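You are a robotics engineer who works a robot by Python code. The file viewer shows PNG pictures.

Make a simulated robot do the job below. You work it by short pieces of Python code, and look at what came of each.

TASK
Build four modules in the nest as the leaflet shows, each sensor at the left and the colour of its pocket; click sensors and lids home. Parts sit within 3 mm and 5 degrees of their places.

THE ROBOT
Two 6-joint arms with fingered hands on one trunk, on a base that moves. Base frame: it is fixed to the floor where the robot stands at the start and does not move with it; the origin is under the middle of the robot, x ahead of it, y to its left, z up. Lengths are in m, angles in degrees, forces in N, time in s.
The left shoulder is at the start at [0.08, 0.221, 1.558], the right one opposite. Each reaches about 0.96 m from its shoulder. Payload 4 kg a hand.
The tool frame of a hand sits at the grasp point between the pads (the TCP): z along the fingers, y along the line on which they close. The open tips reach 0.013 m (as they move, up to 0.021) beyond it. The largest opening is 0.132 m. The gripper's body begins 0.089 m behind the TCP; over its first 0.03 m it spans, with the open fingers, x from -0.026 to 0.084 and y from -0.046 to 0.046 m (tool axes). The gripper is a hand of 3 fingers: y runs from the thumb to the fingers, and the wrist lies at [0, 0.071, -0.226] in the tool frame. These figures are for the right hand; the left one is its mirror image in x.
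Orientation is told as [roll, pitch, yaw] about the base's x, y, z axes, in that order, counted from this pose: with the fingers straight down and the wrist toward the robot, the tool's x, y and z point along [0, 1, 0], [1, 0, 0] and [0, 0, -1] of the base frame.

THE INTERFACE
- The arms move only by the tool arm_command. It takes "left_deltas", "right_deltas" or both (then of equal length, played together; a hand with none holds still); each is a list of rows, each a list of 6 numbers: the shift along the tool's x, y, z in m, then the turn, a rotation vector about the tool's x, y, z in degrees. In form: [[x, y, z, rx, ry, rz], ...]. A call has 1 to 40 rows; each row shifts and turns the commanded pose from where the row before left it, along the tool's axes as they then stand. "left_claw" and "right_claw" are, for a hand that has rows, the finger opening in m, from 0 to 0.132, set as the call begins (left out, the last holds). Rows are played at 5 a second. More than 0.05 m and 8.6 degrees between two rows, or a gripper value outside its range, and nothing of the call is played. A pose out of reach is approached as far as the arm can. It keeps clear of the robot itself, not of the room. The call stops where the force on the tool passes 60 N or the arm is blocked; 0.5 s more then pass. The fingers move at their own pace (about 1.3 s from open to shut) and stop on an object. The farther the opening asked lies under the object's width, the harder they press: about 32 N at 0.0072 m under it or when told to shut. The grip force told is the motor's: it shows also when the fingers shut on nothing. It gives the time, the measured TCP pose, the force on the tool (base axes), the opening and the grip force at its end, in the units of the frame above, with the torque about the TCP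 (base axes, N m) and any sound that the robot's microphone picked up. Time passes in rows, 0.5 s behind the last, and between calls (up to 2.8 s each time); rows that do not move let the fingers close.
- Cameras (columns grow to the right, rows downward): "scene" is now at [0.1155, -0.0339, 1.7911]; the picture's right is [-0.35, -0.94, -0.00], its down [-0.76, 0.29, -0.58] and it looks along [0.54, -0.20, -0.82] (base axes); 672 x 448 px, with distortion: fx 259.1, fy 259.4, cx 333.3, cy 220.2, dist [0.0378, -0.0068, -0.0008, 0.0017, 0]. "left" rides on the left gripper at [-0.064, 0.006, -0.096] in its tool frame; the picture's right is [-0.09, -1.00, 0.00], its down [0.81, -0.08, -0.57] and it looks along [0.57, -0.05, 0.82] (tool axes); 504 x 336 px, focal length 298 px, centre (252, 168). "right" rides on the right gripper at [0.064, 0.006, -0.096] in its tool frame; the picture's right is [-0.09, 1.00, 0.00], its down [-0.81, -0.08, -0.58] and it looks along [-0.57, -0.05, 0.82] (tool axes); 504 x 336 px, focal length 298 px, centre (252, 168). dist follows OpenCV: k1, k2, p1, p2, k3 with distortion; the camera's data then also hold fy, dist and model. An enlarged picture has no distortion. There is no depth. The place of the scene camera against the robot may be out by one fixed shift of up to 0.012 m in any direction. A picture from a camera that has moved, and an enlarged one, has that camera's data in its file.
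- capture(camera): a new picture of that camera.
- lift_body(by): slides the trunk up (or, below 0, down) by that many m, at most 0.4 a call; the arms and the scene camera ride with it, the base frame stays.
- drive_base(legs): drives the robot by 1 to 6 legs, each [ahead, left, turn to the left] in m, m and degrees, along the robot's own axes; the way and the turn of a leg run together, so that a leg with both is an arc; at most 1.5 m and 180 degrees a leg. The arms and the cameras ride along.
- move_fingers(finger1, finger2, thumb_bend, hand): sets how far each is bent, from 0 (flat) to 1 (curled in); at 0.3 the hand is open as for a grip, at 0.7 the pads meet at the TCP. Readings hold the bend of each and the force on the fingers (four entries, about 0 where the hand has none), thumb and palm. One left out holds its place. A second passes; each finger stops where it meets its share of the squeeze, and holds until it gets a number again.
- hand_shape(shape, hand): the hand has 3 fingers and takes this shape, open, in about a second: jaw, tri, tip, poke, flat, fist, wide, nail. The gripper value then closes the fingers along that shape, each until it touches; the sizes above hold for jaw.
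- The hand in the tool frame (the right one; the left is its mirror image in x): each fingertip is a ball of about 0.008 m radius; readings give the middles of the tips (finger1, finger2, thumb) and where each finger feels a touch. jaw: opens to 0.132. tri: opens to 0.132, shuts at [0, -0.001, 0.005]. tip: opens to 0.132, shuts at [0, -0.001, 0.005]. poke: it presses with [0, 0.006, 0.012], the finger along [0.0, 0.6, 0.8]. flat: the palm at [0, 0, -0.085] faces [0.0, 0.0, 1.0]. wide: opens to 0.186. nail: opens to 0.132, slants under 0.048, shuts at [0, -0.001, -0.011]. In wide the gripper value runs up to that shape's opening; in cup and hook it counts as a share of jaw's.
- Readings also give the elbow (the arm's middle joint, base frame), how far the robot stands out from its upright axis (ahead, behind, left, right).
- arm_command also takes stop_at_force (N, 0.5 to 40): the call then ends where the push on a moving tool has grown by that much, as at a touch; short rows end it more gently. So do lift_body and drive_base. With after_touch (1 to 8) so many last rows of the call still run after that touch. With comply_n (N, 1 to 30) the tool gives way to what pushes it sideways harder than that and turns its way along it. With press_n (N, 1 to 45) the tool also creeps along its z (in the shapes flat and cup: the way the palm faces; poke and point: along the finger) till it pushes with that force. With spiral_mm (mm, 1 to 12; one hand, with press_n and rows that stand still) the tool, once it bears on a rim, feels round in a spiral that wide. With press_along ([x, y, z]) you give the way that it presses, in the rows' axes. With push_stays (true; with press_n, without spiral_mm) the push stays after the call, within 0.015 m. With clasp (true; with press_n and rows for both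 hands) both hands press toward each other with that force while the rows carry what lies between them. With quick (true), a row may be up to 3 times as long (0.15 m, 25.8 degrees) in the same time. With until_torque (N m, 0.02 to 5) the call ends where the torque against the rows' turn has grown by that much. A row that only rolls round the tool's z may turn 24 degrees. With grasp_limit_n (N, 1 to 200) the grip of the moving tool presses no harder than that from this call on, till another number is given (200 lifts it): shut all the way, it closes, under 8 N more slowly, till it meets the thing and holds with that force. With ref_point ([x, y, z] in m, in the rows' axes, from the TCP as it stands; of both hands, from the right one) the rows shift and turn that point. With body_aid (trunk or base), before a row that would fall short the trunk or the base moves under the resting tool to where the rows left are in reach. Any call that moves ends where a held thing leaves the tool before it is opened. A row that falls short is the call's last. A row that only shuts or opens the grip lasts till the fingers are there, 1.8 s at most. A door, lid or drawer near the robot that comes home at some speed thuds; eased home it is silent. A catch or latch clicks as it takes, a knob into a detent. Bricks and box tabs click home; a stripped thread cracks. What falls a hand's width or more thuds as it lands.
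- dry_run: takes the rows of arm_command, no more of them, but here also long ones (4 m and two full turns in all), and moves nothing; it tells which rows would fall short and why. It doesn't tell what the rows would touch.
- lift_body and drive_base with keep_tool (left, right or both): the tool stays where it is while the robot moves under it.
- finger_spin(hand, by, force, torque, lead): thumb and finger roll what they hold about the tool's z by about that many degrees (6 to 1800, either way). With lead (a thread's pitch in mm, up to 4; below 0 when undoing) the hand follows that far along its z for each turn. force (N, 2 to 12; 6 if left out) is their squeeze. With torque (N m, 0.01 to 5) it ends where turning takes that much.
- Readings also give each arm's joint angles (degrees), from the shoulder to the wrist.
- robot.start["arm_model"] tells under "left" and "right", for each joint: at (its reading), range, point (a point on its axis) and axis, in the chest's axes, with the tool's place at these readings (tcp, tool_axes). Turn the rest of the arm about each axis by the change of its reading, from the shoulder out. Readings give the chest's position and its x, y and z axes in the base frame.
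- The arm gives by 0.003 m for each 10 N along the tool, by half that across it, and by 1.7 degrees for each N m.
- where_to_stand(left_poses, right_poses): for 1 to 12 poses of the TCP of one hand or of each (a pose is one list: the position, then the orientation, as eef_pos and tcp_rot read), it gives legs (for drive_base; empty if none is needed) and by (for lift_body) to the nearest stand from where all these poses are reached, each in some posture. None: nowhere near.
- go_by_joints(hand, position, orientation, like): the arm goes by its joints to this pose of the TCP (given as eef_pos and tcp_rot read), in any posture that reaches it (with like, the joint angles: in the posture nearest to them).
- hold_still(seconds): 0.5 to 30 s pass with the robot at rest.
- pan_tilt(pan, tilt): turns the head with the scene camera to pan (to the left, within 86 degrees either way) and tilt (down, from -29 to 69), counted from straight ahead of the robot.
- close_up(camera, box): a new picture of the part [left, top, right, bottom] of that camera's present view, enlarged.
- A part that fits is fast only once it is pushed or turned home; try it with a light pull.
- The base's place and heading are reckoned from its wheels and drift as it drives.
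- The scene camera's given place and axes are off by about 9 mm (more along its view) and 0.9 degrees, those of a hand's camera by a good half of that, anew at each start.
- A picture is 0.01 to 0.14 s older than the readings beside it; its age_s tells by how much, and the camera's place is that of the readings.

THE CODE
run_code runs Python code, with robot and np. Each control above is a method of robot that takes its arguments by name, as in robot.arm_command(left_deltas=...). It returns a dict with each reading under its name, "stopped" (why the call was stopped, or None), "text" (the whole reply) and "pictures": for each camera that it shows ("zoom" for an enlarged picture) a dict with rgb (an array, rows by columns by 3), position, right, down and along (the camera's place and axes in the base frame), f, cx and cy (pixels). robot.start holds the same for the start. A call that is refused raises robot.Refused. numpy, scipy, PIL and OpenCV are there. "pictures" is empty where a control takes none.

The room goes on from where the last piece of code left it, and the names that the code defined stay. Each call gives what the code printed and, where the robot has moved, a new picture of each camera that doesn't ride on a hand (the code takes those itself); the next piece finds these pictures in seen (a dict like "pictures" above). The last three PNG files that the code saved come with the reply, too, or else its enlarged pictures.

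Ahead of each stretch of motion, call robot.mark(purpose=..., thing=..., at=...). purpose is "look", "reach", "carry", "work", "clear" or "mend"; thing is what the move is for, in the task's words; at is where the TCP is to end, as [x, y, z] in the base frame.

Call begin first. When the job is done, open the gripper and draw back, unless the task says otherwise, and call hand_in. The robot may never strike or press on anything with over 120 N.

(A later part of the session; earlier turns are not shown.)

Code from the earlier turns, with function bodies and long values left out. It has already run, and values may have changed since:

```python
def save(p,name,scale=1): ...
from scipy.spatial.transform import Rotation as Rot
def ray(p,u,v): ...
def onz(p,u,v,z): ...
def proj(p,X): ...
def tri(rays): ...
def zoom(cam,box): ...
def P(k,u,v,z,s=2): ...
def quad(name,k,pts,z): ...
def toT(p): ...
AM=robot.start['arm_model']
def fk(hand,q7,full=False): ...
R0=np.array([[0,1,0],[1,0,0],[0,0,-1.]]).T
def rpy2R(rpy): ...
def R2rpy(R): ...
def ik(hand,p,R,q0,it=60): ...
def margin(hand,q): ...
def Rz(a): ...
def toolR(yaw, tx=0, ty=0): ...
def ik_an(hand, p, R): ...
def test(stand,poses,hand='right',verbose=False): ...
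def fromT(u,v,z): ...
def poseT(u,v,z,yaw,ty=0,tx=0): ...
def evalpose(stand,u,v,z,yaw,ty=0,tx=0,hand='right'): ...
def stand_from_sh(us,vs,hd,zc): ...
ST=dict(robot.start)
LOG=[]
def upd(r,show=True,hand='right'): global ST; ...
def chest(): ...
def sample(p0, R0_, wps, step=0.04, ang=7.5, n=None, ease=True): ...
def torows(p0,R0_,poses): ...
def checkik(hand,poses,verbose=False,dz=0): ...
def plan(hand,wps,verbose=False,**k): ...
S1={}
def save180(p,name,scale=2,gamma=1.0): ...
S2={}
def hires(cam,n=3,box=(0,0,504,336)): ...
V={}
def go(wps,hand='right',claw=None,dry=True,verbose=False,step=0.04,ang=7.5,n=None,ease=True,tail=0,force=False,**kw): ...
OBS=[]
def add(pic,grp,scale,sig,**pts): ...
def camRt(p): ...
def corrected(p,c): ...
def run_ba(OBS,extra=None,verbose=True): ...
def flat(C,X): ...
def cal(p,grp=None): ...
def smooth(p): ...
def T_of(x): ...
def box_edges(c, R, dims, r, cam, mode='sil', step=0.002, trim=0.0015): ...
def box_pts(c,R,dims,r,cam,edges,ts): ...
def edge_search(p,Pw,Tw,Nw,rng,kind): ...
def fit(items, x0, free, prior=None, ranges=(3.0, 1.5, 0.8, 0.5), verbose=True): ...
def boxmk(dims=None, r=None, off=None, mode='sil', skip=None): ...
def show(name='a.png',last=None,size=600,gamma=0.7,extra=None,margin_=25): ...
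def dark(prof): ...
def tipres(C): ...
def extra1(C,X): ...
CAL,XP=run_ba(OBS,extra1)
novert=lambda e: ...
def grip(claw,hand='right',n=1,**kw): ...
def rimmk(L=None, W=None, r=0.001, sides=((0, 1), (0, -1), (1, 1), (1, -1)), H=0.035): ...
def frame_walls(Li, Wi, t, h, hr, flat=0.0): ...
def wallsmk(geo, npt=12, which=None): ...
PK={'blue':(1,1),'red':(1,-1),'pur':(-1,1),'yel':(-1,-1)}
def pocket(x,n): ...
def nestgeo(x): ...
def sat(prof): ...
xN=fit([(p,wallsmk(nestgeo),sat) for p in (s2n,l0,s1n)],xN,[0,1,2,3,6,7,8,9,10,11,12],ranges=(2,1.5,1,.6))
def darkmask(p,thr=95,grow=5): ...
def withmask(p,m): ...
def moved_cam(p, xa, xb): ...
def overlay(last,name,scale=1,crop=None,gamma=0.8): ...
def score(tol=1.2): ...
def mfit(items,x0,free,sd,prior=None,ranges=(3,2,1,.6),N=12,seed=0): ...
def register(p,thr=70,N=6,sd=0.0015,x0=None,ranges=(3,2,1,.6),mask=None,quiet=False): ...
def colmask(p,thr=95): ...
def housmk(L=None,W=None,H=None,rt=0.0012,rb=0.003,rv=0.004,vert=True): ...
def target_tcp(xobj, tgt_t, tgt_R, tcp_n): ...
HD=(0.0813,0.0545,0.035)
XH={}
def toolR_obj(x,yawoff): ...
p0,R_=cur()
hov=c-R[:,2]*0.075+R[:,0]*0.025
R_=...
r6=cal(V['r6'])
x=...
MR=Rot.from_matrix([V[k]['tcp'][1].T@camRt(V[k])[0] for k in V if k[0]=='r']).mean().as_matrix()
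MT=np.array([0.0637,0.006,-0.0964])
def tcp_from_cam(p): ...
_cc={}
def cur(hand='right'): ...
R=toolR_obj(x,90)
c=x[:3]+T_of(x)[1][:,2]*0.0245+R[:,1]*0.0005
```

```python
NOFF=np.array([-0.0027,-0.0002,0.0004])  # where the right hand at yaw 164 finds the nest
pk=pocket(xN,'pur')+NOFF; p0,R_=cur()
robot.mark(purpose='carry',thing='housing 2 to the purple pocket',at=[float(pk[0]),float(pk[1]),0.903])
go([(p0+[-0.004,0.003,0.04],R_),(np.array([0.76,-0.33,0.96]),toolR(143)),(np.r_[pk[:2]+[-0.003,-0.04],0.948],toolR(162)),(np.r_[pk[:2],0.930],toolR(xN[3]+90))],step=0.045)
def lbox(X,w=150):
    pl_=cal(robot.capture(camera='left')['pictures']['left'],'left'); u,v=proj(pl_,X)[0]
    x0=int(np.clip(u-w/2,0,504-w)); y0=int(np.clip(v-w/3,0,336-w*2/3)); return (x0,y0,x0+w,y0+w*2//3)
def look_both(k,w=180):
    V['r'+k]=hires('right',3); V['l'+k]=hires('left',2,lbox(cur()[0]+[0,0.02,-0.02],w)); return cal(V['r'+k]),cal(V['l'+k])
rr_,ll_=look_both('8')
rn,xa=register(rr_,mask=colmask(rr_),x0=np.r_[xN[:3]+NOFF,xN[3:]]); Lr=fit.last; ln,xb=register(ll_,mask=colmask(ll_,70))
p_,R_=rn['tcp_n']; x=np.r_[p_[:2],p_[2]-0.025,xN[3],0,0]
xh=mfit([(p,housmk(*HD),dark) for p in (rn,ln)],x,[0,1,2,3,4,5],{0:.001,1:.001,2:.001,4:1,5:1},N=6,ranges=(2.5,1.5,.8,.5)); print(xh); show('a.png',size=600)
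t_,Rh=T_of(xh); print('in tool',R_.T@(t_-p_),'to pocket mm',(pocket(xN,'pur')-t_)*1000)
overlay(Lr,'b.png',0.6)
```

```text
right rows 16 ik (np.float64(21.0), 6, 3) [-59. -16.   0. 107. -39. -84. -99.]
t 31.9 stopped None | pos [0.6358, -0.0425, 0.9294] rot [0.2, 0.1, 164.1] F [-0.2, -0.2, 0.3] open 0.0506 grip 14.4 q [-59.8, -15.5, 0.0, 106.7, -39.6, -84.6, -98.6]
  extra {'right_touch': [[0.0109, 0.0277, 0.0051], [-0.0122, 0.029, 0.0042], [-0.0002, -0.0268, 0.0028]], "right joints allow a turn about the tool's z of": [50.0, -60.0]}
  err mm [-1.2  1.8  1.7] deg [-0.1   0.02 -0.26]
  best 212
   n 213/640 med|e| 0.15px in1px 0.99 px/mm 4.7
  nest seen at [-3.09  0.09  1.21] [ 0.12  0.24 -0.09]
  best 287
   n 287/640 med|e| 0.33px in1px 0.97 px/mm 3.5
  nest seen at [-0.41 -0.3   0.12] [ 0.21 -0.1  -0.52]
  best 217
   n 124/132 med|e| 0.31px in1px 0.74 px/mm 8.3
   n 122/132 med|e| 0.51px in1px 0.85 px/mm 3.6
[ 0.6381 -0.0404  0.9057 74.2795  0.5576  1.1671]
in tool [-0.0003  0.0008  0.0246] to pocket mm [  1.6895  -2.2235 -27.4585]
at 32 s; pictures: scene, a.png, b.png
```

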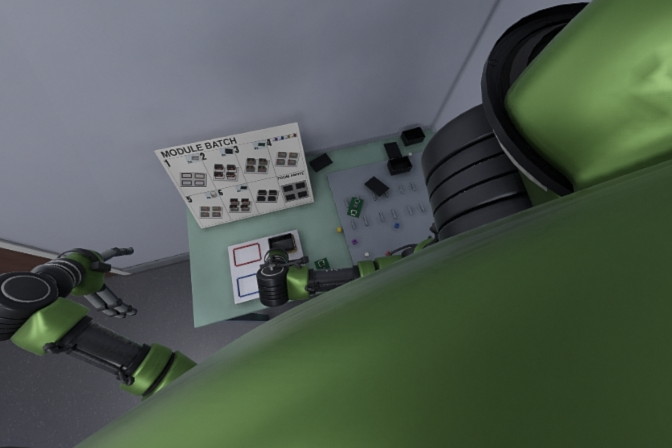

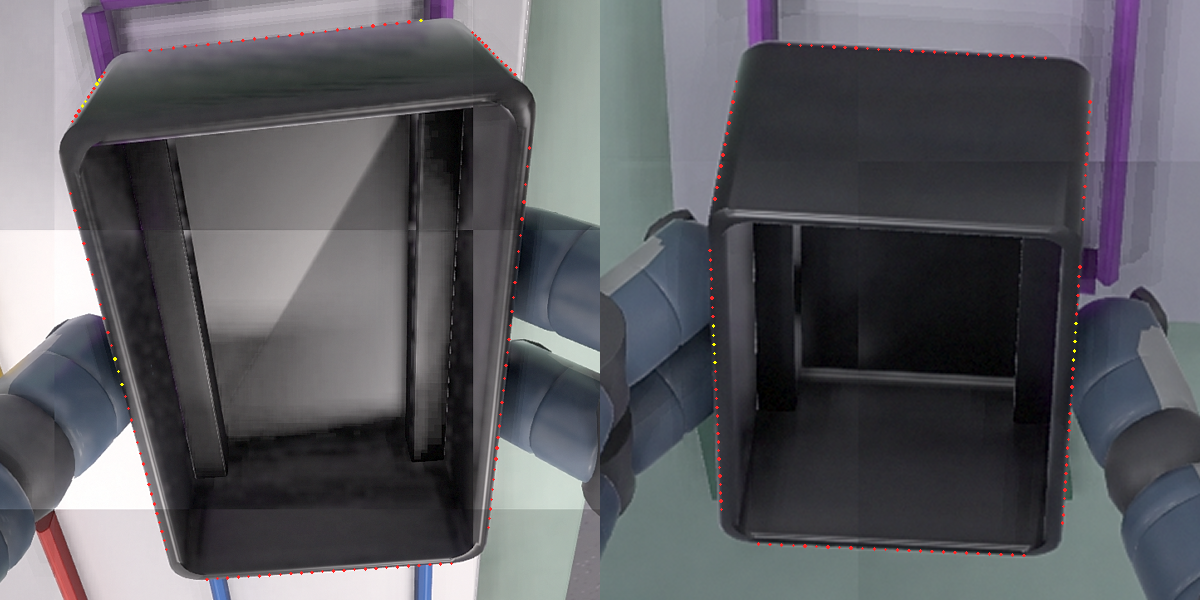

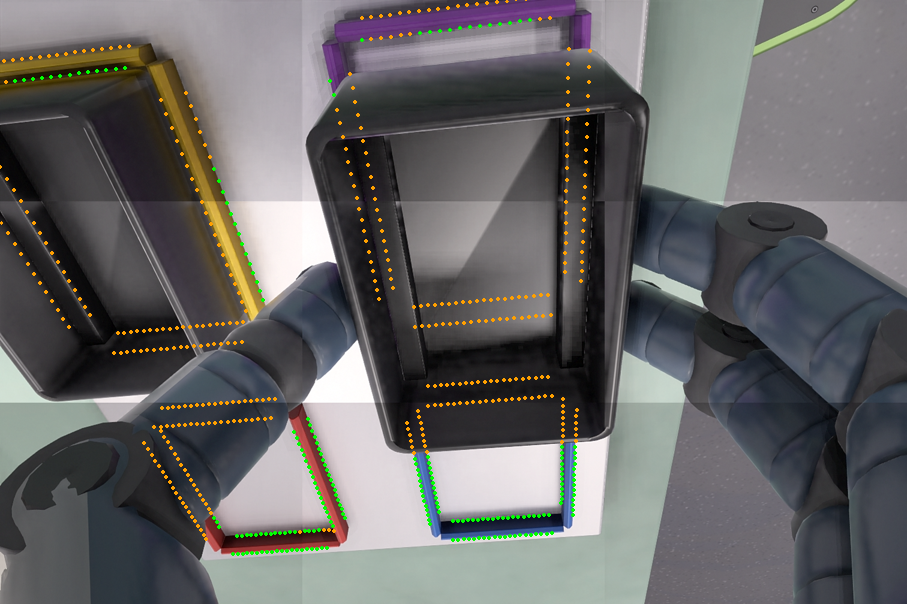

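```python
pt,Rt=target_tcp(xh,pocket(xN,'pur'),Rz(xN[3]),rn['tcp_n']); print(pt,R2rpy(Rt))
go([(pt+[0,0,0.013],Rt),(pt+[0,0,-0.004],Rt)],step=0.005,ease=False,stop_at_force=5)
V['r9']=hires('right',2); save(V['r9'],'a.png',0.8)
r9=cal(V['r9']); r9n,_=register(r9,mask=colmask(r9),x0=np.r_[xa[:6],xN[6:]],N=3)
x=fit([(r9n,housmk(*HD,vert=False),dark)],np.r_[pocket(xN,'pur'),xN[3],0,0],[0,1,2,3],ranges=(1.5,1,.6)); print(x,(x[:3]-pocket(xN,'pur'))*1000, r9n['tcp_n'][0])
```

```text
[ 0.6372 -0.0435  0.9042] [ -1.0728   0.5627 164.2399]
right rows 7 ik (np.float64(31.9), 5, 0) [-59. -16.   0. 102. -40. -79. -95.]
t 33.6 stopped None | pos [0.6382, -0.0438, 0.9018] rot [-1.3, 0.3, 164.5] F [-0.5, -0.9, 3.9] open 0.0506 grip 14.9 q [-59.1, -16.1, 0.0, 102.3, -40.1, -78.8, -95.2]
  extra {'right_touch': [[0.0114, 0.0284, 0.0044], [-0.0121, 0.0291, 0.0047], [0.0005, -0.0256, 0.0036]], "right joints allow a turn about the tool's z of": [60.0, -60.0]}
  err mm [1.5 0.1 2. ] deg [0.42 0.16 0.38]
  best 235
   n 237/640 med|e| 0.14px in1px 0.99 px/mm 3.5
  nest seen at [-2.32  0.23  0.45] [0.13 0.15 0.06]
   n 88/108 med|e| 0.16px in1px 0.84 px/mm 5.5
[ 0.6408 -0.0416  0.8778 74.5078  0.      0.    ] [ 0.9398  0.9807 -0.4975] [ 0.6408 -0.0435  0.9016]
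at 34 s; pictures: scene, a.png
```

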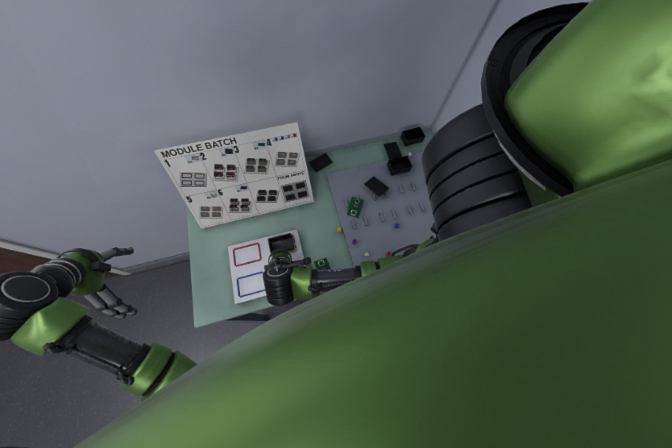

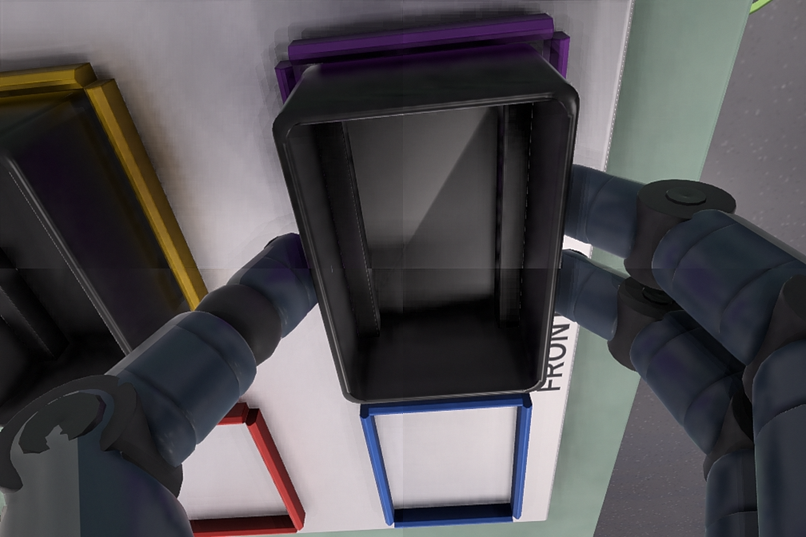

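```python
def mg(p,R,zc=None,hand='right'):
    c,A=chest()
    if zc: c=np.r_[c[:2],zc]
    q,D=ik_an(hand,A.T@(np.asarray(p)-c),A.T@R)
    if q is None: return f'X{D:.3f}'
    m,j=margin(hand,q); return f'{m:.0f}(j{j},el{q[3]:.0f})'
for zc in (1.558,1.586):
    print('trunk',zc)
    for n in ('blue','red'):
        for ty in (0,-15,-25,15):
            print(' ',n,'ty',ty,[mg(np.r_[pocket(xN,n)[:2],z],toolR(74.4,0,ty),zc) for z in (.902,.92,.95)],'| -105.6',[mg(np.r_[pocket(xN,n)[:2],z],toolR(-105.6,0,ty),zc) for z in (.902,.95)])
    print('  H3 yaw0',[mg(np.r_[XH['H3'][:2],z],toolR(-15.6),zc) for z in (.896,.93,.96)])
for zc in (1.50,1.53,1.558,1.586): print('H4',zc,[mg(np.r_[XH['H4'][:2],.888],toolR(76.7,0,ty),zc) for ty in (-15,-20,-25,-30)])
```

```text
trunk 1.558
  blue ty 0 ['-5(j5,el64)', '-9(j5,el68)', '-14(j5,el74)'] | -105.6 ['20(j6,el91)', '17(j6,el100)']
  blue ty -15 ['-4(j5,el65)', '-7(j5,el69)', '-12(j5,el75)'] | -105.6 ['28(j6,el85)', '22(j6,el95)']
  blue ty -25 ['-3(j5,el63)', '-6(j5,el67)', '-11(j5,el74)'] | -105.6 ['31(j6,el79)', '24(j6,el89)']
  blue ty 15 ['-5(j5,el56)', '-9(j5,el61)', '-15(j5,el68)'] | -105.6 ['8(j6,el92)', '8(j6,el101)']
  red ty 0 ['1(j5,el52)', '-2(j5,el57)', '-8(j5,el64)'] | -105.6 ['37(j6,el83)', '33(j6,el92)']
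  red ty -15 ['3(j5,el58)', '-1(j5,el62)', '-6(j5,el69)'] | -105.6 ['40(j6,el74)', '34(j6,el83)']
  red ty -25 ['4(j5,el57)', '1(j5,el62)', '-4(j5,el69)'] | -105.6 ['41(j6,el64)', '34(j6,el75)']
  red ty 15 ['4(j5,el36)', '-1(j5,el44)', '-8(j5,el53)'] | -105.6 ['30(j6,el87)', '28(j6,el96)']
  H3 yaw0 ['9(j5,el35)', '-0(j5,el48)', '-6(j5,el56)']
trunk 1.586
  blue ty 0 ['0(j5,el56)', '-3(j5,el61)', '-9(j5,el68)'] | -105.6 ['22(j6,el86)', '19(j6,el95)']
  blue ty -15 ['1(j5,el58)', '-2(j5,el63)', '-8(j5,el70)'] | -105.6 ['31(j6,el80)', '25(j6,el89)']
  blue ty -25 ['2(j5,el55)', '-1(j5,el60)', '-7(j5,el68)'] | -105.6 ['35(j6,el73)', '28(j6,el83)']
  blue ty 15 ['1(j5,el47)', '-3(j5,el53)', '-10(j5,el61)'] | -105.6 ['7(j6,el87)', '8(j6,el96)']
  red ty 0 ['8(j5,el42)', '4(j5,el49)', '-3(j5,el57)'] | -105.6 ['40(j6,el77)', '35(j6,el86)']
  red ty -15 ['8(j5,el49)', '5(j5,el55)', '-1(j5,el63)'] | -105.6 ['44(j6,el67)', '37(j6,el78)']
  red ty -25 ['9(j5,el49)', '6(j5,el55)', '1(j5,el63)'] | -105.6 ['46(j6,el57)', '38(j6,el69)']
  red ty 15 ['X0.723', '7(j5,el31)', '-2(j5,el44)'] | -105.6 ['32(j6,el81)', '30(j6,el90)']
  H3 yaw0 ['X0.725', '7(j5,el37)', '-1(j5,el48)']
H4 1.5 ['44(j3,el46)', '49(j3,el51)', '52(j3,el54)', '55(j3,el57)']
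H4 1.53 ['32(j3,el34)', '39(j3,el41)', '43(j3,el45)', '46(j3,el48)']
H4 1.558 ['X0.725', '23(j3,el25)', '31(j3,el33)', '35(j3,el37)']
H4 1.586 ['X0.743', 'X0.734', 'X0.728', 'X0.724']
at 34 s; pictures: none, as the robot has not moved
```

```python
from scipy.ndimage import maximum_filter1d, gaussian_filter1d
def relieve(wps,lim=109,hand='right',start=None,q0=None):
    p0,R_=start or cur(hand); poses=sample(p0,R_,wps,n=60,ease=False); c,A=chest(); sh=c+A@np.array(AM[hand]['point'][1])
    q=np.array(q0 if q0 is not None else ST[hand+'_joint angles'],float); need=[];axs=[]
    for p,R in poses:
        d=p+R@np.array([0,.0707,-.2256])-sh; a=np.array([d[1],-d[0],0]); a/=np.linalg.norm(a); axs.append(a)
        for t in np.arange(0,41,2.):
            q2,e=ik(hand,A.T@(p-c),A.T@Rot.from_rotvec(a*np.radians(t)).as_matrix()@R,q)
            if e<1e-3 and abs(q2[5])<=lim: break
        need.append(t); q=q2
    need=np.array(need)
    if need.max()==0: return wps
    sm=gaussian_filter1d(maximum_filter1d(need,9,mode='nearest'),2.5,mode='nearest')
    k=np.arange(60); sm=np.minimum(sm,(k+1)*3.0); sm=np.minimum(sm,need[-1]*0+(59-k)*2.0)
    print('  relief max',need.max(),'end',need[-1])
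    return [(p,Rot.from_rotvec(a*np.radians(t)).as_matrix()@R) for (p,R),a,t in zip(poses,axs,sm)]
p0,R_=cur()
x=XH['H3'].copy(); x[4:6]=0; R=toolR(x[3]-90); c=np.r_[x[:2],0.8965]
wps=[(p0+[0,0,0.04],R_),(np.array([0.68,-0.22,0.965]),toolR(112)),(np.array([0.76,-0.48,0.965]),toolR(35)),(c+[0,0.003,0.045],R),(c,R)]
w2=relieve(wps); rows=plan('right',w2,step=0.045,ang=8.2); print(robot.dry_run(right_deltas=rows)['text'])
```

```text
relief max 20.0 end 0.0
right rows 27 ik ((np.float64(-1.1), 5, 24), array([  45.,   35.,    0.,   34.,  -17., -106.,  -25.]))
right hand would fall short: row 25 (row 25: joint 5 at its end (1 is at the shoulder); short by 0.006 m and 6.0 degrees; another posture of the arm reaches the last pose; with body_aid the robot looks for a place from which the rows are in reach)
right fingertips at the last pose, as now bent (base frame): [[0.828, -0.615, 0.892], [0.822, -0.638, 0.892], [0.761, -0.609, 0.894]]
at 34 s; pictures: scene
```

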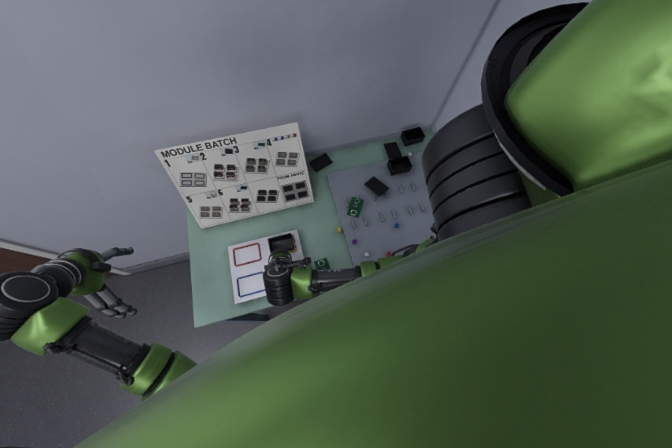

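```python
def relieve(wps,lim=109,hand='right',start=None,q0=None,N=110):
    p0,R_=start or cur(hand); poses=sample(p0,R_,wps,n=N,ease=False,step=0.015); c,A=chest(); sh=c+A@np.array(AM[hand]['point'][1])
    q=np.array(q0 if q0 is not None else ST[hand+'_joint angles'],float); need=[];axs=[]
    for p,R in poses:
        d=p+R@np.array([0,.0707,-.2256])-sh; a=np.array([d[1],-d[0],0]); a/=np.linalg.norm(a); axs.append(a)
        for t in np.arange(0,41,1.5):
            q2,e=ik(hand,A.T@(p-c),A.T@Rot.from_rotvec(a*np.radians(t)).as_matrix()@R,q)
            if e<1e-3 and abs(q2[5])<=lim: break
        need.append(t); q=q2
    need=np.array(need)
    if need.max()==0: return wps
    sm=gaussian_filter1d(maximum_filter1d(need,11,mode='nearest'),3,mode='nearest')
    k=np.arange(N); sm=np.minimum(sm,(k+1)*3.0); sm=np.minimum(sm,(N-1-k)*2.5)
    print('  relief max',need.max(),'end',need[-1])
    return [(p,Rot.from_rotvec(a*np.radians(t)).as_matrix()@R) for (p,R),a,t in zip(poses,axs,sm)]
wps=[(p0+[0,0,0.04],R_),(np.array([0.69,-0.22,0.96]),toolR(112)),(np.array([0.78,-0.50,0.955]),toolR(35)),(c+[0,0.002,0.04],R),(c,R)]
w2=relieve(wps); rows=plan('right',w2,step=0.045,ang=8.2); t=robot.dry_run(right_deltas=rows)['text']; print(t)
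if 'fall short' not in t:
    robot.mark(purpose='clear',thing='housing 2',at=[float(p0[0]),float(p0[1]),0.945])
    grip(0.08)
    robot.mark(purpose='reach',thing='housing 3',at=[float(a) for a in c])
    go(w2,claw=0.085,step=0.045,ang=8.2)
    V['r10']=hires('right',2); save(V['r10'],'a.png')
```

```text
relief max 18.0 end 0.0
right rows 27 ik ((np.float64(4.5), 5, 24), array([  45.,   35.,    0.,   34.,  -17., -106.,  -25.]))
every row is in reach
right fingertips at the last pose, as now bent (base frame): [[0.828, -0.615, 0.892], [0.822, -0.638, 0.892], [0.761, -0.608, 0.894]]
t 36.1 stopped None | pos [0.6384, -0.0442, 0.9018] rot [-1.2, 0.3, 164.6] F [0.8, -1.1, 0.8] open 0.0799 grip 0.1 q [-59.0, -16.2, 0.0, 102.4, -40.1, -78.8, -95.3]
  extra {'left_mean force': [-0.1, 0.12, -0.03], 'right_mean force': [-0.34, 0.22, 0.56], "right joints allow a turn about the tool's z of": [60.0, -60.0]}
  tips [[0.0115, 0.0464, 0.0048], [-0.012, 0.0469, 0.0056], [0.0002, -0.0487, 0.004]] ff [0.0, 0.0, 0.0, 0.1, 0.0, 0.1]
right rows 27 ik (np.float64(4.5), 5, 24) [  45.   35.    0.   35.  -17. -107.  -25.]
t 42.2 stopped None | pos [0.7914, -0.6168, 0.895] rot [-0.2, 0.0, -15.9] F [-0.5, 0.1, 0.1] open 0.0858 grip 0.1 q [45.6, 32.7, 0.0, 39.5, -16.9, -108.3, -25.4]
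  extra {"right joints allow a turn about the tool's z of": [200.0, -140.0]}
  err mm [-2.6 -2.2  0. ] deg [-0.16 -0.12 -0.34]
at 42 s; pictures: scene, a.png
```

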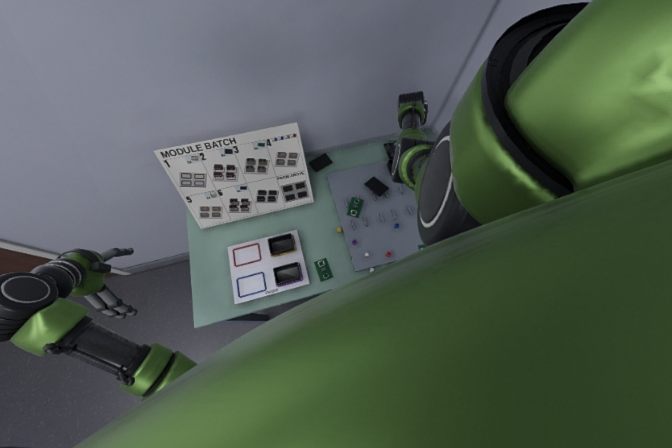

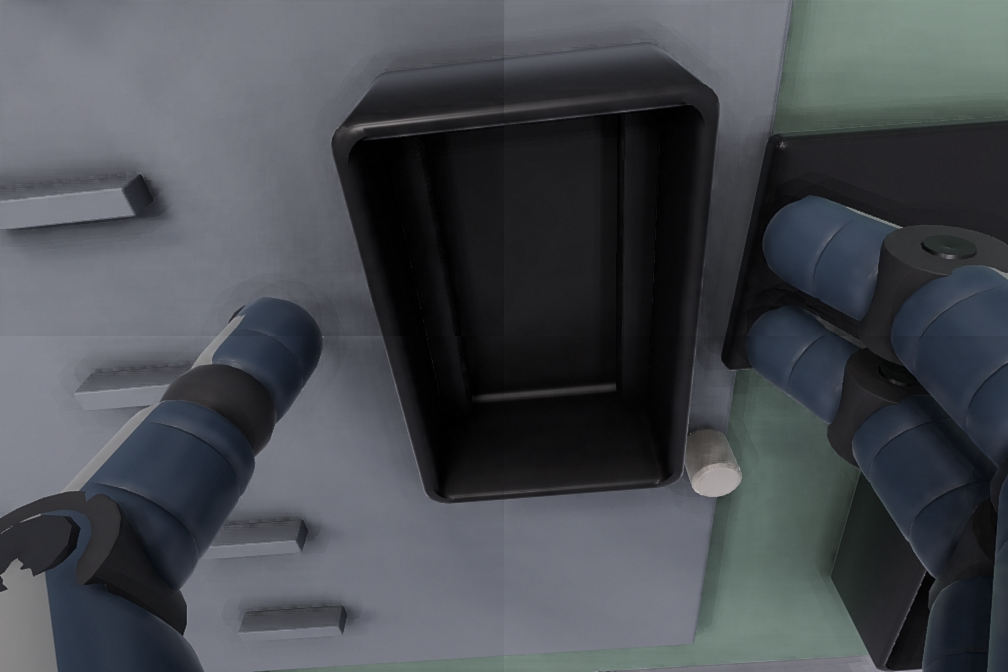

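```python
V['r10']=hires('right',3)
grip(0.04,grasp_limit_n=15)
p0,R_=cur(); pk=pocket(xN,'blue')
wps=[(p0+[0,0.002,0.04],R_),(np.array([0.775,-0.42,0.96]),toolR(-15.6)),(np.array([0.70,-0.12,0.97]),toolR(-15.6)),(np.r_[pk[:2]+[-0.003,-0.015],0.958],toolR(-15.6)),(np.r_[pk[:2],0.930],toolR(xN[3]-90))]
w2=relieve(wps,lim=110)
robot.mark(purpose='carry',thing='housing 3 to the blue pocket',at=[float(pk[0]),float(pk[1]),0.903])
r=go(w2,step=0.045,ang=8)
if r:
    rr_,ll_=look_both('11'); save(V['r11'],'a.png',0.7); save(V['l11'],'b.png',0.7)
```

```text
t 44.1 stopped None | pos [0.7913, -0.6168, 0.8953] rot [-0.2, 0.0, -15.8] F [-0.6, -0.1, 0.1] open 0.0505 grip 15.0 q [45.6, 32.4, 0.0, 40.1, -17.0, -108.6, -25.6]
  extra {'left_mean force': [-0.12, 0.07, 0.19], 'right_mean force': [0.28, -0.12, 0.12], 'right_touch': [[0.012, 0.027, 0.0048], [-0.0114, 0.0268, 0.0045], [-0.0004, -0.0285, 0.0032]], "right joints allow a turn about the tool's z of": [200.0, -140.0]}
  tips [[0.0118, 0.0327, 0.0051], [-0.0121, 0.0324, 0.0053], [-0.0007, -0.0341, 0.0031]] ff [7.0, 6.9, 0.0, 0.0, 14.0, 0.1]
  relief max 28.5 end 0.0
right rows 21 ik (np.float64(4.5), 5, 1) [ -44.   10.    0.   80.   37. -106.   69.]
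t 49.7 stopped None | pos [0.6724, 0.0768, 0.9271] rot [-0.2, -0.2, -15.4] F [0.4, -0.5, 0.1] open 0.0498 grip 15.4 q [-44.1, 9.8, 0.0, 79.7, 36.7, -106.1, 69.2]
  extra {'right_touch': [[0.0125, 0.0267, 0.0053], [-0.012, 0.0274, 0.0046], [-0.0008, -0.0279, 0.0037]], "right joints allow a turn about the tool's z of": [100.0, -20.0]}
  err mm [-1.  -0.6 -0.8] deg [-0.42 -0.    0.14]
at 50 s; pictures: scene, a.png, b.png
```

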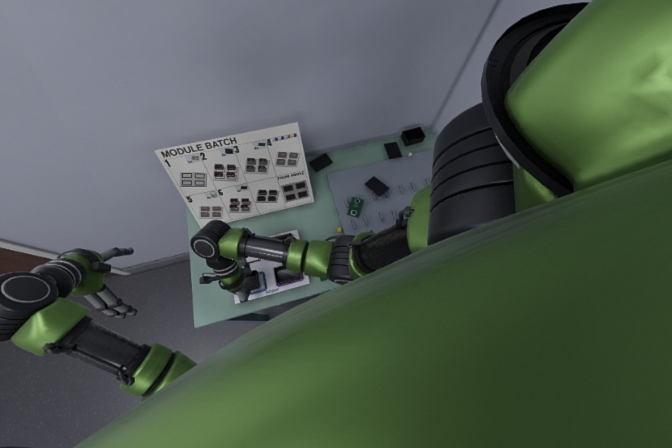

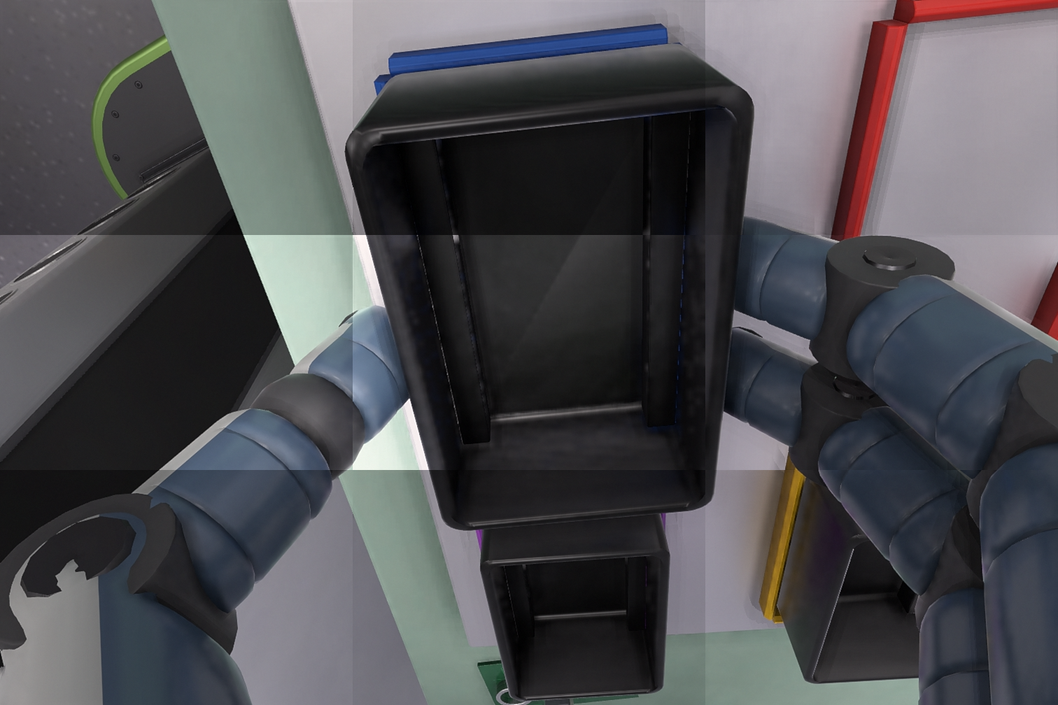

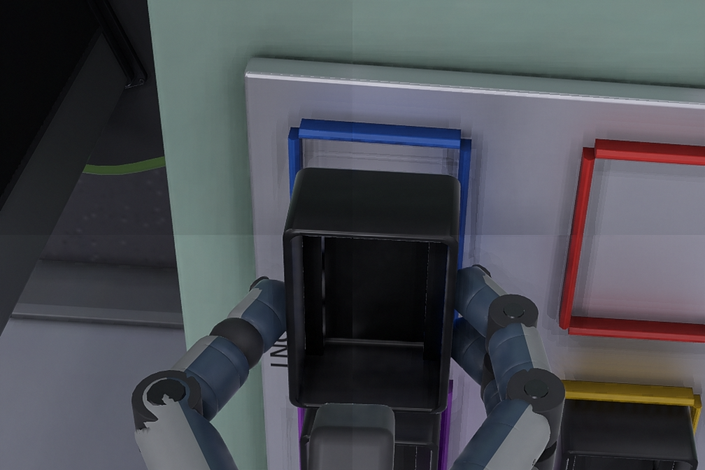

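```python
rn,xa=register(rr_,mask=colmask(rr_),N=10,sd=.002); Lr=fit.last; ln,xb=register(ll_,mask=colmask(ll_,70))
XA11=xa.copy()
p_,R_=rn['tcp_n']; x=np.r_[p_[:2],p_[2]-0.025,xN[3],0,0]
xh=mfit([(p,housmk(*HD),dark) for p in (rn,ln)],x,[0,1,2,3,4,5],{0:.001,1:.001,2:.001,4:1,5:1},N=6,ranges=(2.5,1.5,.8,.5)); print(xh); show('a.png',size=500)
t_,Rh=T_of(xh); print('in tool',R_.T@(t_-p_),'to pocket mm',(pocket(xN,'blue')-t_)*1000)
overlay(Lr,'b.png',0.6)
```

```text
best 57
   n 59/640 med|e| 0.18px in1px 1.00 px/mm 4.9
  nest seen at [-3.49 -0.14  1.58] [ 0.18 -0.   -0.11]
  best 201
   n 212/640 med|e| 0.28px in1px 0.91 px/mm 3.5
  nest seen at [-0.77 -0.51 -0.45] [ 0.12 -0.12 -0.16]
  best 134
   n 119/132 med|e| 0.50px in1px 0.70 px/mm 8.4
   n 66/132 med|e| 0.45px in1px 0.73 px/mm 4.2
[ 0.6766  0.0788  0.904  74.4458 -1.2656 -0.2831]
in tool [ 0.0024 -0.0001  0.0236] to pocket mm [ -3.3322  -1.8934 -25.7132]
at 50 s; pictures: a.png, b.png
```

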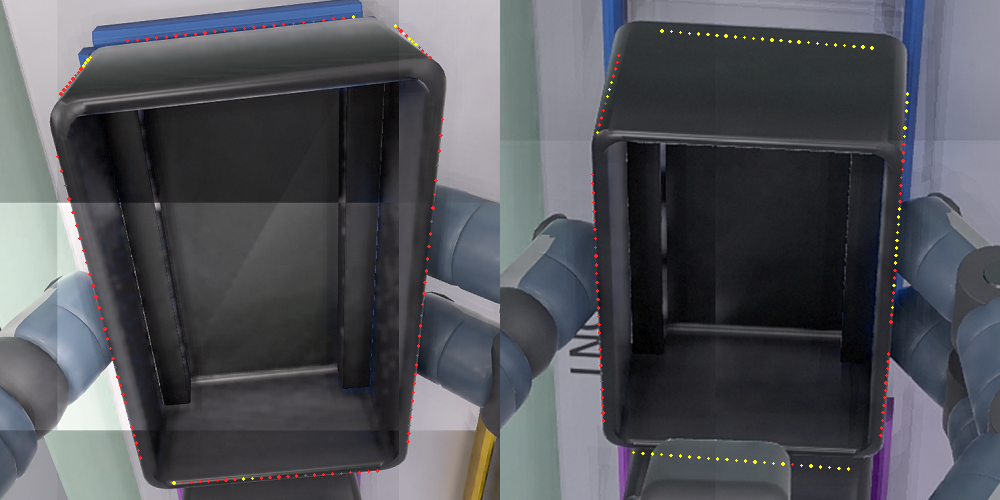

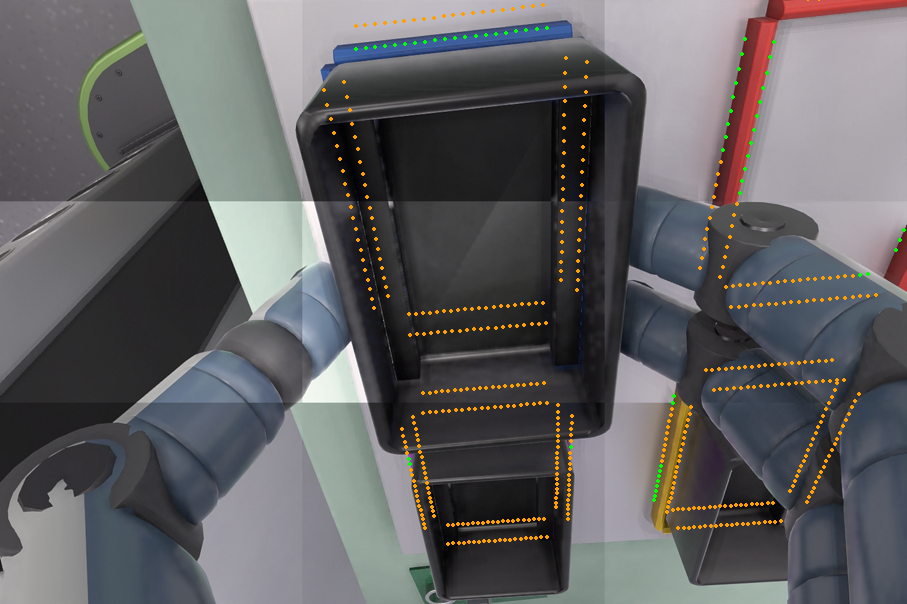

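```python
ev=Rz(xN[3])[:,0]; eu=-Rz(xN[3])[:,1]
x0=xN.copy(); x0[:3]+=np.array([-0.003,0,0.001])-0.0045*ev
rn,xa=register(rr_,mask=colmask(rr_),N=10,sd=.001,x0=x0,ranges=(2,1.2,.8,.5)); Lr=fit.last; XA11=xa.copy()
p_,R_=rn['tcp_n']; x=np.r_[p_[:2],p_[2]-0.025,xN[3],0,0]
xh=mfit([(p,housmk(*HD),dark) for p in (rn,ln)],x,[0,1,2,3,4,5],{0:.001,1:.001,2:.001,4:1,5:1},N=10,ranges=(2.5,1.5,.8,.5)); print(xh); show('a.png',size=500)
t_,Rh=T_of(xh); print('in tool',R_.T@(t_-p_),'to pocket mm',(pocket(xN,'blue')-t_)*1000)
overlay(Lr,'b.png',0.6)
```

```text
best 66
   n 66/640 med|e| 0.09px in1px 1.00 px/mm 4.8
  nest seen at [-4.49 -3.88  1.49] [ 0.08 -0.1   0.05]
  best 165
   n 108/132 med|e| 0.53px in1px 0.68 px/mm 8.5
   n 102/132 med|e| 0.29px in1px 0.83 px/mm 4.3
[ 0.676   0.0832  0.9037 73.8762  1.849  -2.6319]
in tool [ 0.0027 -0.0016  0.0242] to pocket mm [ -2.8029  -6.2304 -25.4126]
at 50 s; pictures: a.png, b.png
```

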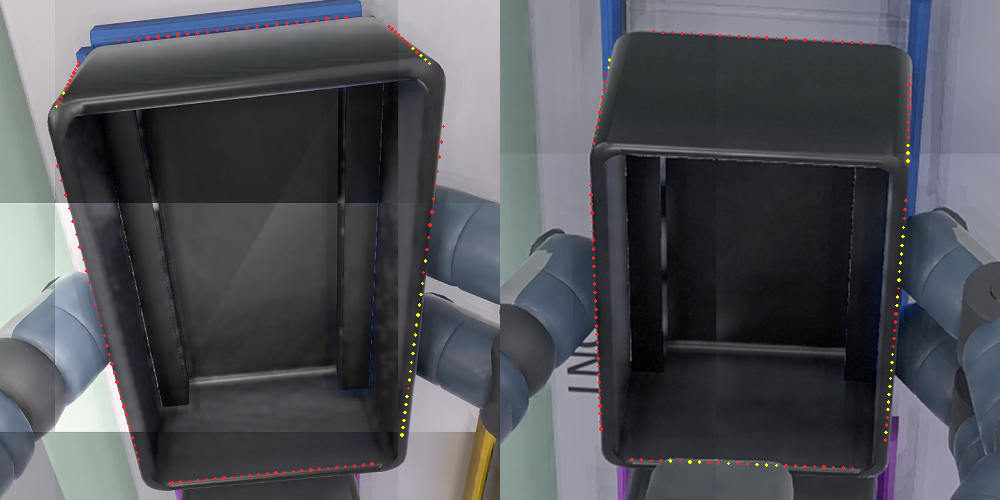

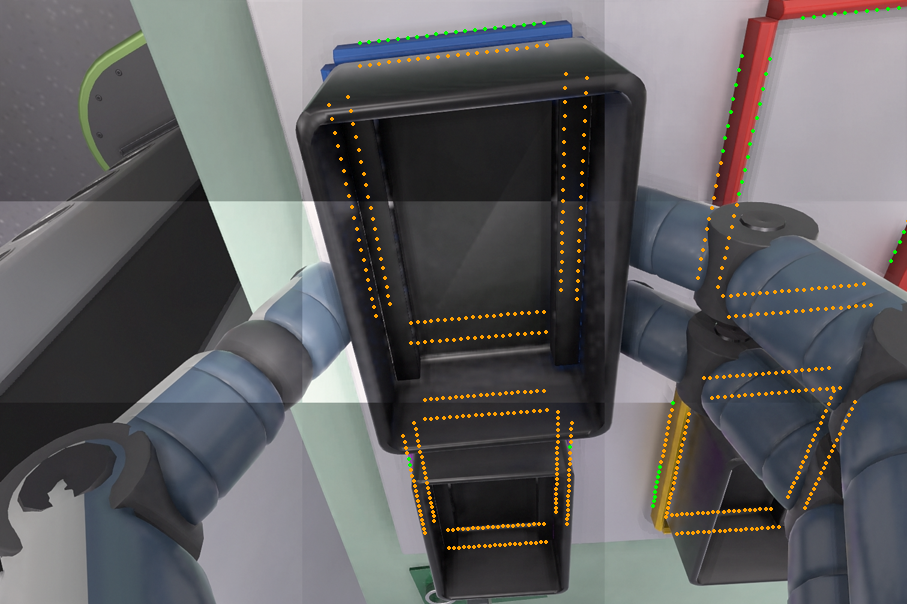

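```python
x=np.r_[p_+R_@np.array([0.0005,-0.001,0.0245]),xN[3],0,0]
xh=fit([(p,housmk(*HD),dark) for p in (rn,ln)],x,[0,1,2,3,4,5],prior={4:(0,.7),5:(0,.4)},ranges=(1.2,.9,.6,.5)); print(xh); show('a.png',size=600)
t_,Rh=T_of(xh); print('in tool',R_.T@(t_-p_),'to pocket mm',(pocket(xN,'blue')-t_)*1000)
```

```text
n 123/132 med|e| 0.45px in1px 0.72 px/mm 8.4
   n 100/132 med|e| 0.34px in1px 0.88 px/mm 4.3
[ 0.6761  0.0825  0.9045 74.3162  1.613  -0.2891]
in tool [ 0.0021 -0.0014  0.0234] to pocket mm [ -2.894   -5.5494 -26.2513]
at 50 s; pictures: a.png
```

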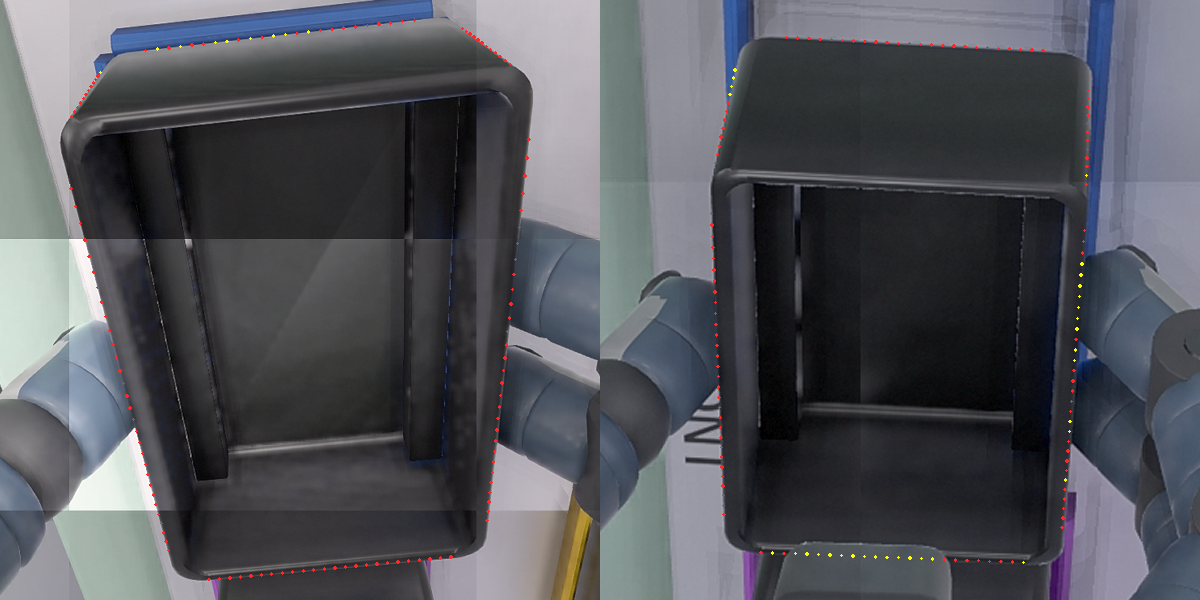

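```python
pt,Rt=target_tcp(xh,pocket(xN,'blue'),Rz(xN[3]),rn['tcp_n']); print(pt,R2rpy(Rt))
go([(pt+[0,0,0.015],Rt),(pt+[0,0,-0.004],Rt)],step=0.005,ease=False,stop_at_force=5)
V['r12']=hires('right',2); save(V['r12'],'a.png',0.8)
V['l12']=hires('left',1,lbox(cur()[0]+[0,0.01,-0.01],150)); save(V['l12'],'b.png',1.5)
print(cur()[0]-pt)
```

```text
[0.6688 0.0711 0.903 ] [ -0.699   -1.7257 -15.3874]
right rows 7 ik (np.float64(9.0), 5, 0) [ -44.   10.    0.   75.   35. -102.   67.]
t 52.0 stopped stopped in row 7 (right hand): the force on the tool changed by as much as was asked; the commanded pose now lies on the row's line, as far along as the tool got | pos [0.6698, 0.073, 0.9018] rot [-0.4, -1.5, -15.5] F [-1.1, -0.8, 1.4] open 0.0492 grip 14.7 q [-44.8, 9.3, 0.0, 76.3, 34.9, -102.1, 67.1]
  extra {'right_touch': [[0.0126, 0.0269, 0.0047], [-0.0118, 0.0274, 0.0056], [0.0004, -0.0274, 0.0032]], "right joints allow a turn about the tool's z of": [100.0, -30.0], 'stopped in row 7 (right hand)': "the force on the tool changed by as much as was asked; the commanded pose now lies on the row's line, as far along as the tool got"}
  err mm [0.7 1.6 4.4] deg [ 0.31  0.09 -0.15]
[0.0007 0.0016 0.0004]
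at 52 s; pictures: scene, a.png, b.png
```

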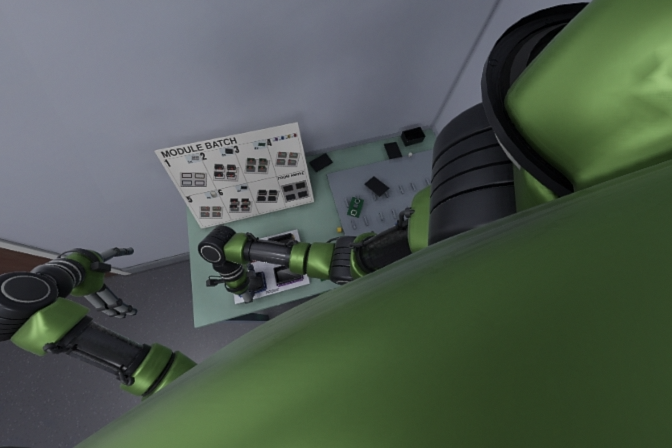

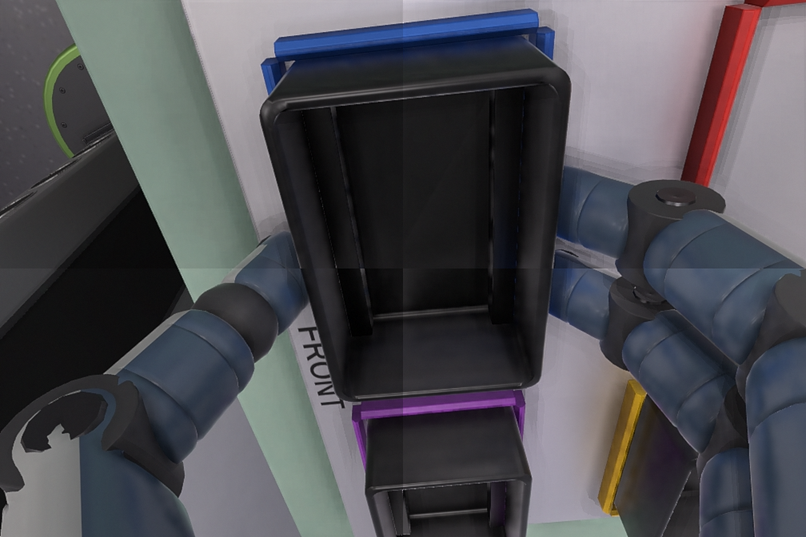

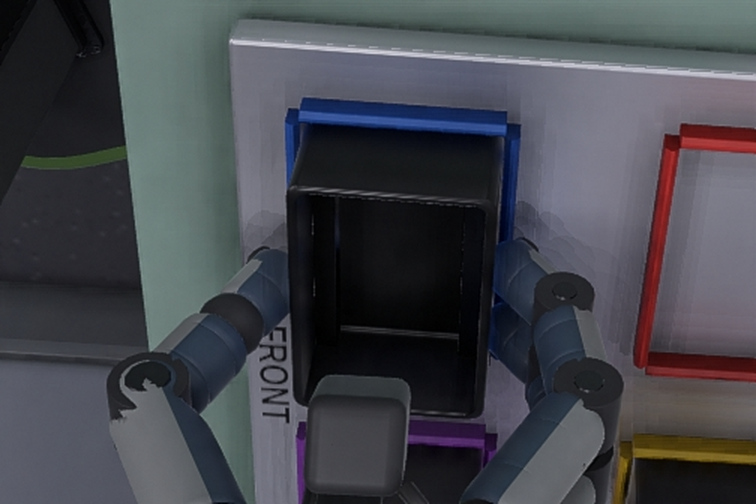

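```python
r12=cal(V['r12']); r12n,xa12=register(r12,mask=colmask(r12),x0=XA11,N=4,sd=.0007,ranges=(1.5,1,.6,.5))
REG={}
for k,x0 in (('r4',NOFF),('r5',NOFF),('r8',NOFF),('r9',NOFF)):
    p=cal(V[k]); REG[k]=register(p,mask=colmask(p),x0=np.r_[xN[:3]+x0,xN[3:]],N=3,sd=.0007,ranges=(2,1,.6,.5))[0]
REG['r11']=rn; REG['r12']=r12n
REG['l0']=register(cal(V['l0']),mask=colmask(V['l0'],70),N=1)[0]
REG['s2']=register(cal(S2['N'],'s1'),mask=np.zeros((448,672),bool),N=1)[0]
REG['s1']=register(cal(S1['N'],'s0'),mask=np.zeros((448,672),bool),N=1)[0]
NP={f'N{n}{a}{b}':pocket(xN,n)+Rz(xN[3])@np.array([a*.043,b*.03,0.004]) for n in PK for a in (-1,1) for b in (-1,1)}
OBS2=list(OBS)
for k,p in REG.items():
    pic={'s2':S2['N'],'s1':S1['N']}.get(k) or V[k]; g={'s2':'s1','s1':'s0','l0':'left'}.get(k,'right'); H,W=pic['rgb'].shape[:2]
    for n,X in NP.items():
        u,v=proj(p,X)[0]
        if -20<u<W+20 and -20<v<H+20: OBS2.append((pic,g,n,u,v,{'right':1.5*W/1512}.get(g,0.6)))
OBS_=OBS; OBS=OBS2
add(V['r10'],'right',2/3,1.5,R5f=(128,197),R7f=(297,536),R8f=(340,620),R8n=(242,625),c3=(717,478),matBR=(695,643))
def extra2(C,X):
    zs=np.array([X[n][2] for n in NP]); return np.r_[extra1(C,X),(zs-zs.mean())/0.0004]
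CAL_old=CAL
CAL,XP=run_ba(OBS,extra2); print(tipres(CAL))
A=np.array([NP[n] for n in NP]); B=np.array([XP[n] for n in NP]); print('nest shift',(B-A).mean(0)*1000,'scale',np.linalg.norm(B-B.mean(0))/np.linalg.norm(A-A.mean(0)), 'rot',np.degrees(Rot.align_vectors(B-B.mean(0),A-A.mean(0))[0].as_rotvec()))
for n in ('B1FL','R1n','matBR','tabBR','c4','c3','B3FL'): print(n,np.round(XP[n],4),end='; ')
```

```text
best 84
   n 83/640 med|e| 0.15px in1px 1.00 px/mm 3.7
  nest seen at [-4.34 -3.02  1.84] [ 0.07  0.02 -0.1 ]
  best 186
   n 189/640 med|e| 0.19px in1px 0.98 px/mm 4.7
  nest seen at [-2.71 -0.01  0.21] [0.01 0.19 0.09]
  best 208
   n 219/640 med|e| 0.29px in1px 0.95 px/mm 3.7
  nest seen at [-2.9  -0.38  0.54] [0.33 0.23 0.17]
  best 212
   n 213/640 med|e| 0.15px in1px 0.99 px/mm 4.7
  nest seen at [-3.09  0.1   1.21] [ 0.12  0.24 -0.09]
  best 234
   n 236/640 med|e| 0.15px in1px 0.99 px/mm 3.5
  nest seen at [-2.33  0.22  0.45] [0.12 0.15 0.07]
  best 617
   n 636/640 med|e| 0.24px in1px 0.96 px/mm 2.1
  nest seen at [-0.29 -0.85 -0.73] [ 0.13 -0.12 -0.1 ]
  best 640
   n 640/640 med|e| 0.07px in1px 1.00 px/mm 1.6
  nest seen at [-0.38 -0.34  1.68] [-0.02  0.06  0.13]
  best 640
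   n 640/640 med|e| 0.16px in1px 1.00 px/mm 1.9
  nest seen at [-2.44  0.14  4.53] [-0.11  0.09  0.08]
left [-2.23  2.28 -1.69 -0.07 -0.41 -0.12] sd [0.84 1.51 2.04 0.09 0.09 0.07]
right [-6.8  -1.22  0.92 -0.04  0.28  0.42] sd [0.27 1.4  1.95 0.06 0.07 0.06]
s0 [ 2.91  4.89  8.88  0.48  0.14 -0.54] sd [2.18 2.48 2.16 0.11 0.11 0.05]
s1 [ 3.66  8.28  7.98  0.51  0.28 -0.31] sd [2.4  2.84 2.35 0.16 0.14 0.06]
  view [ 0.18  0.46 -0.05 -0.1  -0.06 -0.06]
  view [ 0.02 -0.44  0.07  0.09 -0.   -0.02]
  view [ 0.04 -0.1  -0.43 -0.    0.01  0.02]
  view [-0.18  0.42 -0.45 -0.04  0.04 -0.05]
  view [ 0.51 -0.44 -0.3   0.04  0.04  0.03]
  view [-0.45 -0.1   0.42  0.07 -0.03 -0.01]
  view [-0.04 -0.17  0.86  0.02  0.04  0.  ]
  view [ 0.22 -0.02  0.18 -0.02  0.09 -0.02]
  view [ 0.12  0.38 -0.15 -0.05 -0.07  0.15]
rms 0.4474769014318377
  out right matBR [-2.8 -0.1]
  out right tabBR [2.5 0.4]
  out right R8f [1.  2.6]
[ 0.2568 -1.4247 -1.4795]
nest shift [-3.4474 -1.6499  0.7665] scale 0.998910247424839 rot [0.038  0.0371 0.1931]
B1FL [ 0.6333 -0.1393  0.8662]; R1n [ 0.749  -0.3482  0.8797]; matBR [ 0.7932 -0.7936  0.8733]; tabBR [ 0.8887 -0.8626  0.8569]; c4 [ 0.6188 -0.7688  0.8784]; c3 [ 0.8169 -0.6866  0.8866]; B3FL [ 0.6168 -0.6412  0.8821];
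at 52 s; pictures: none, as the robot has not moved
```

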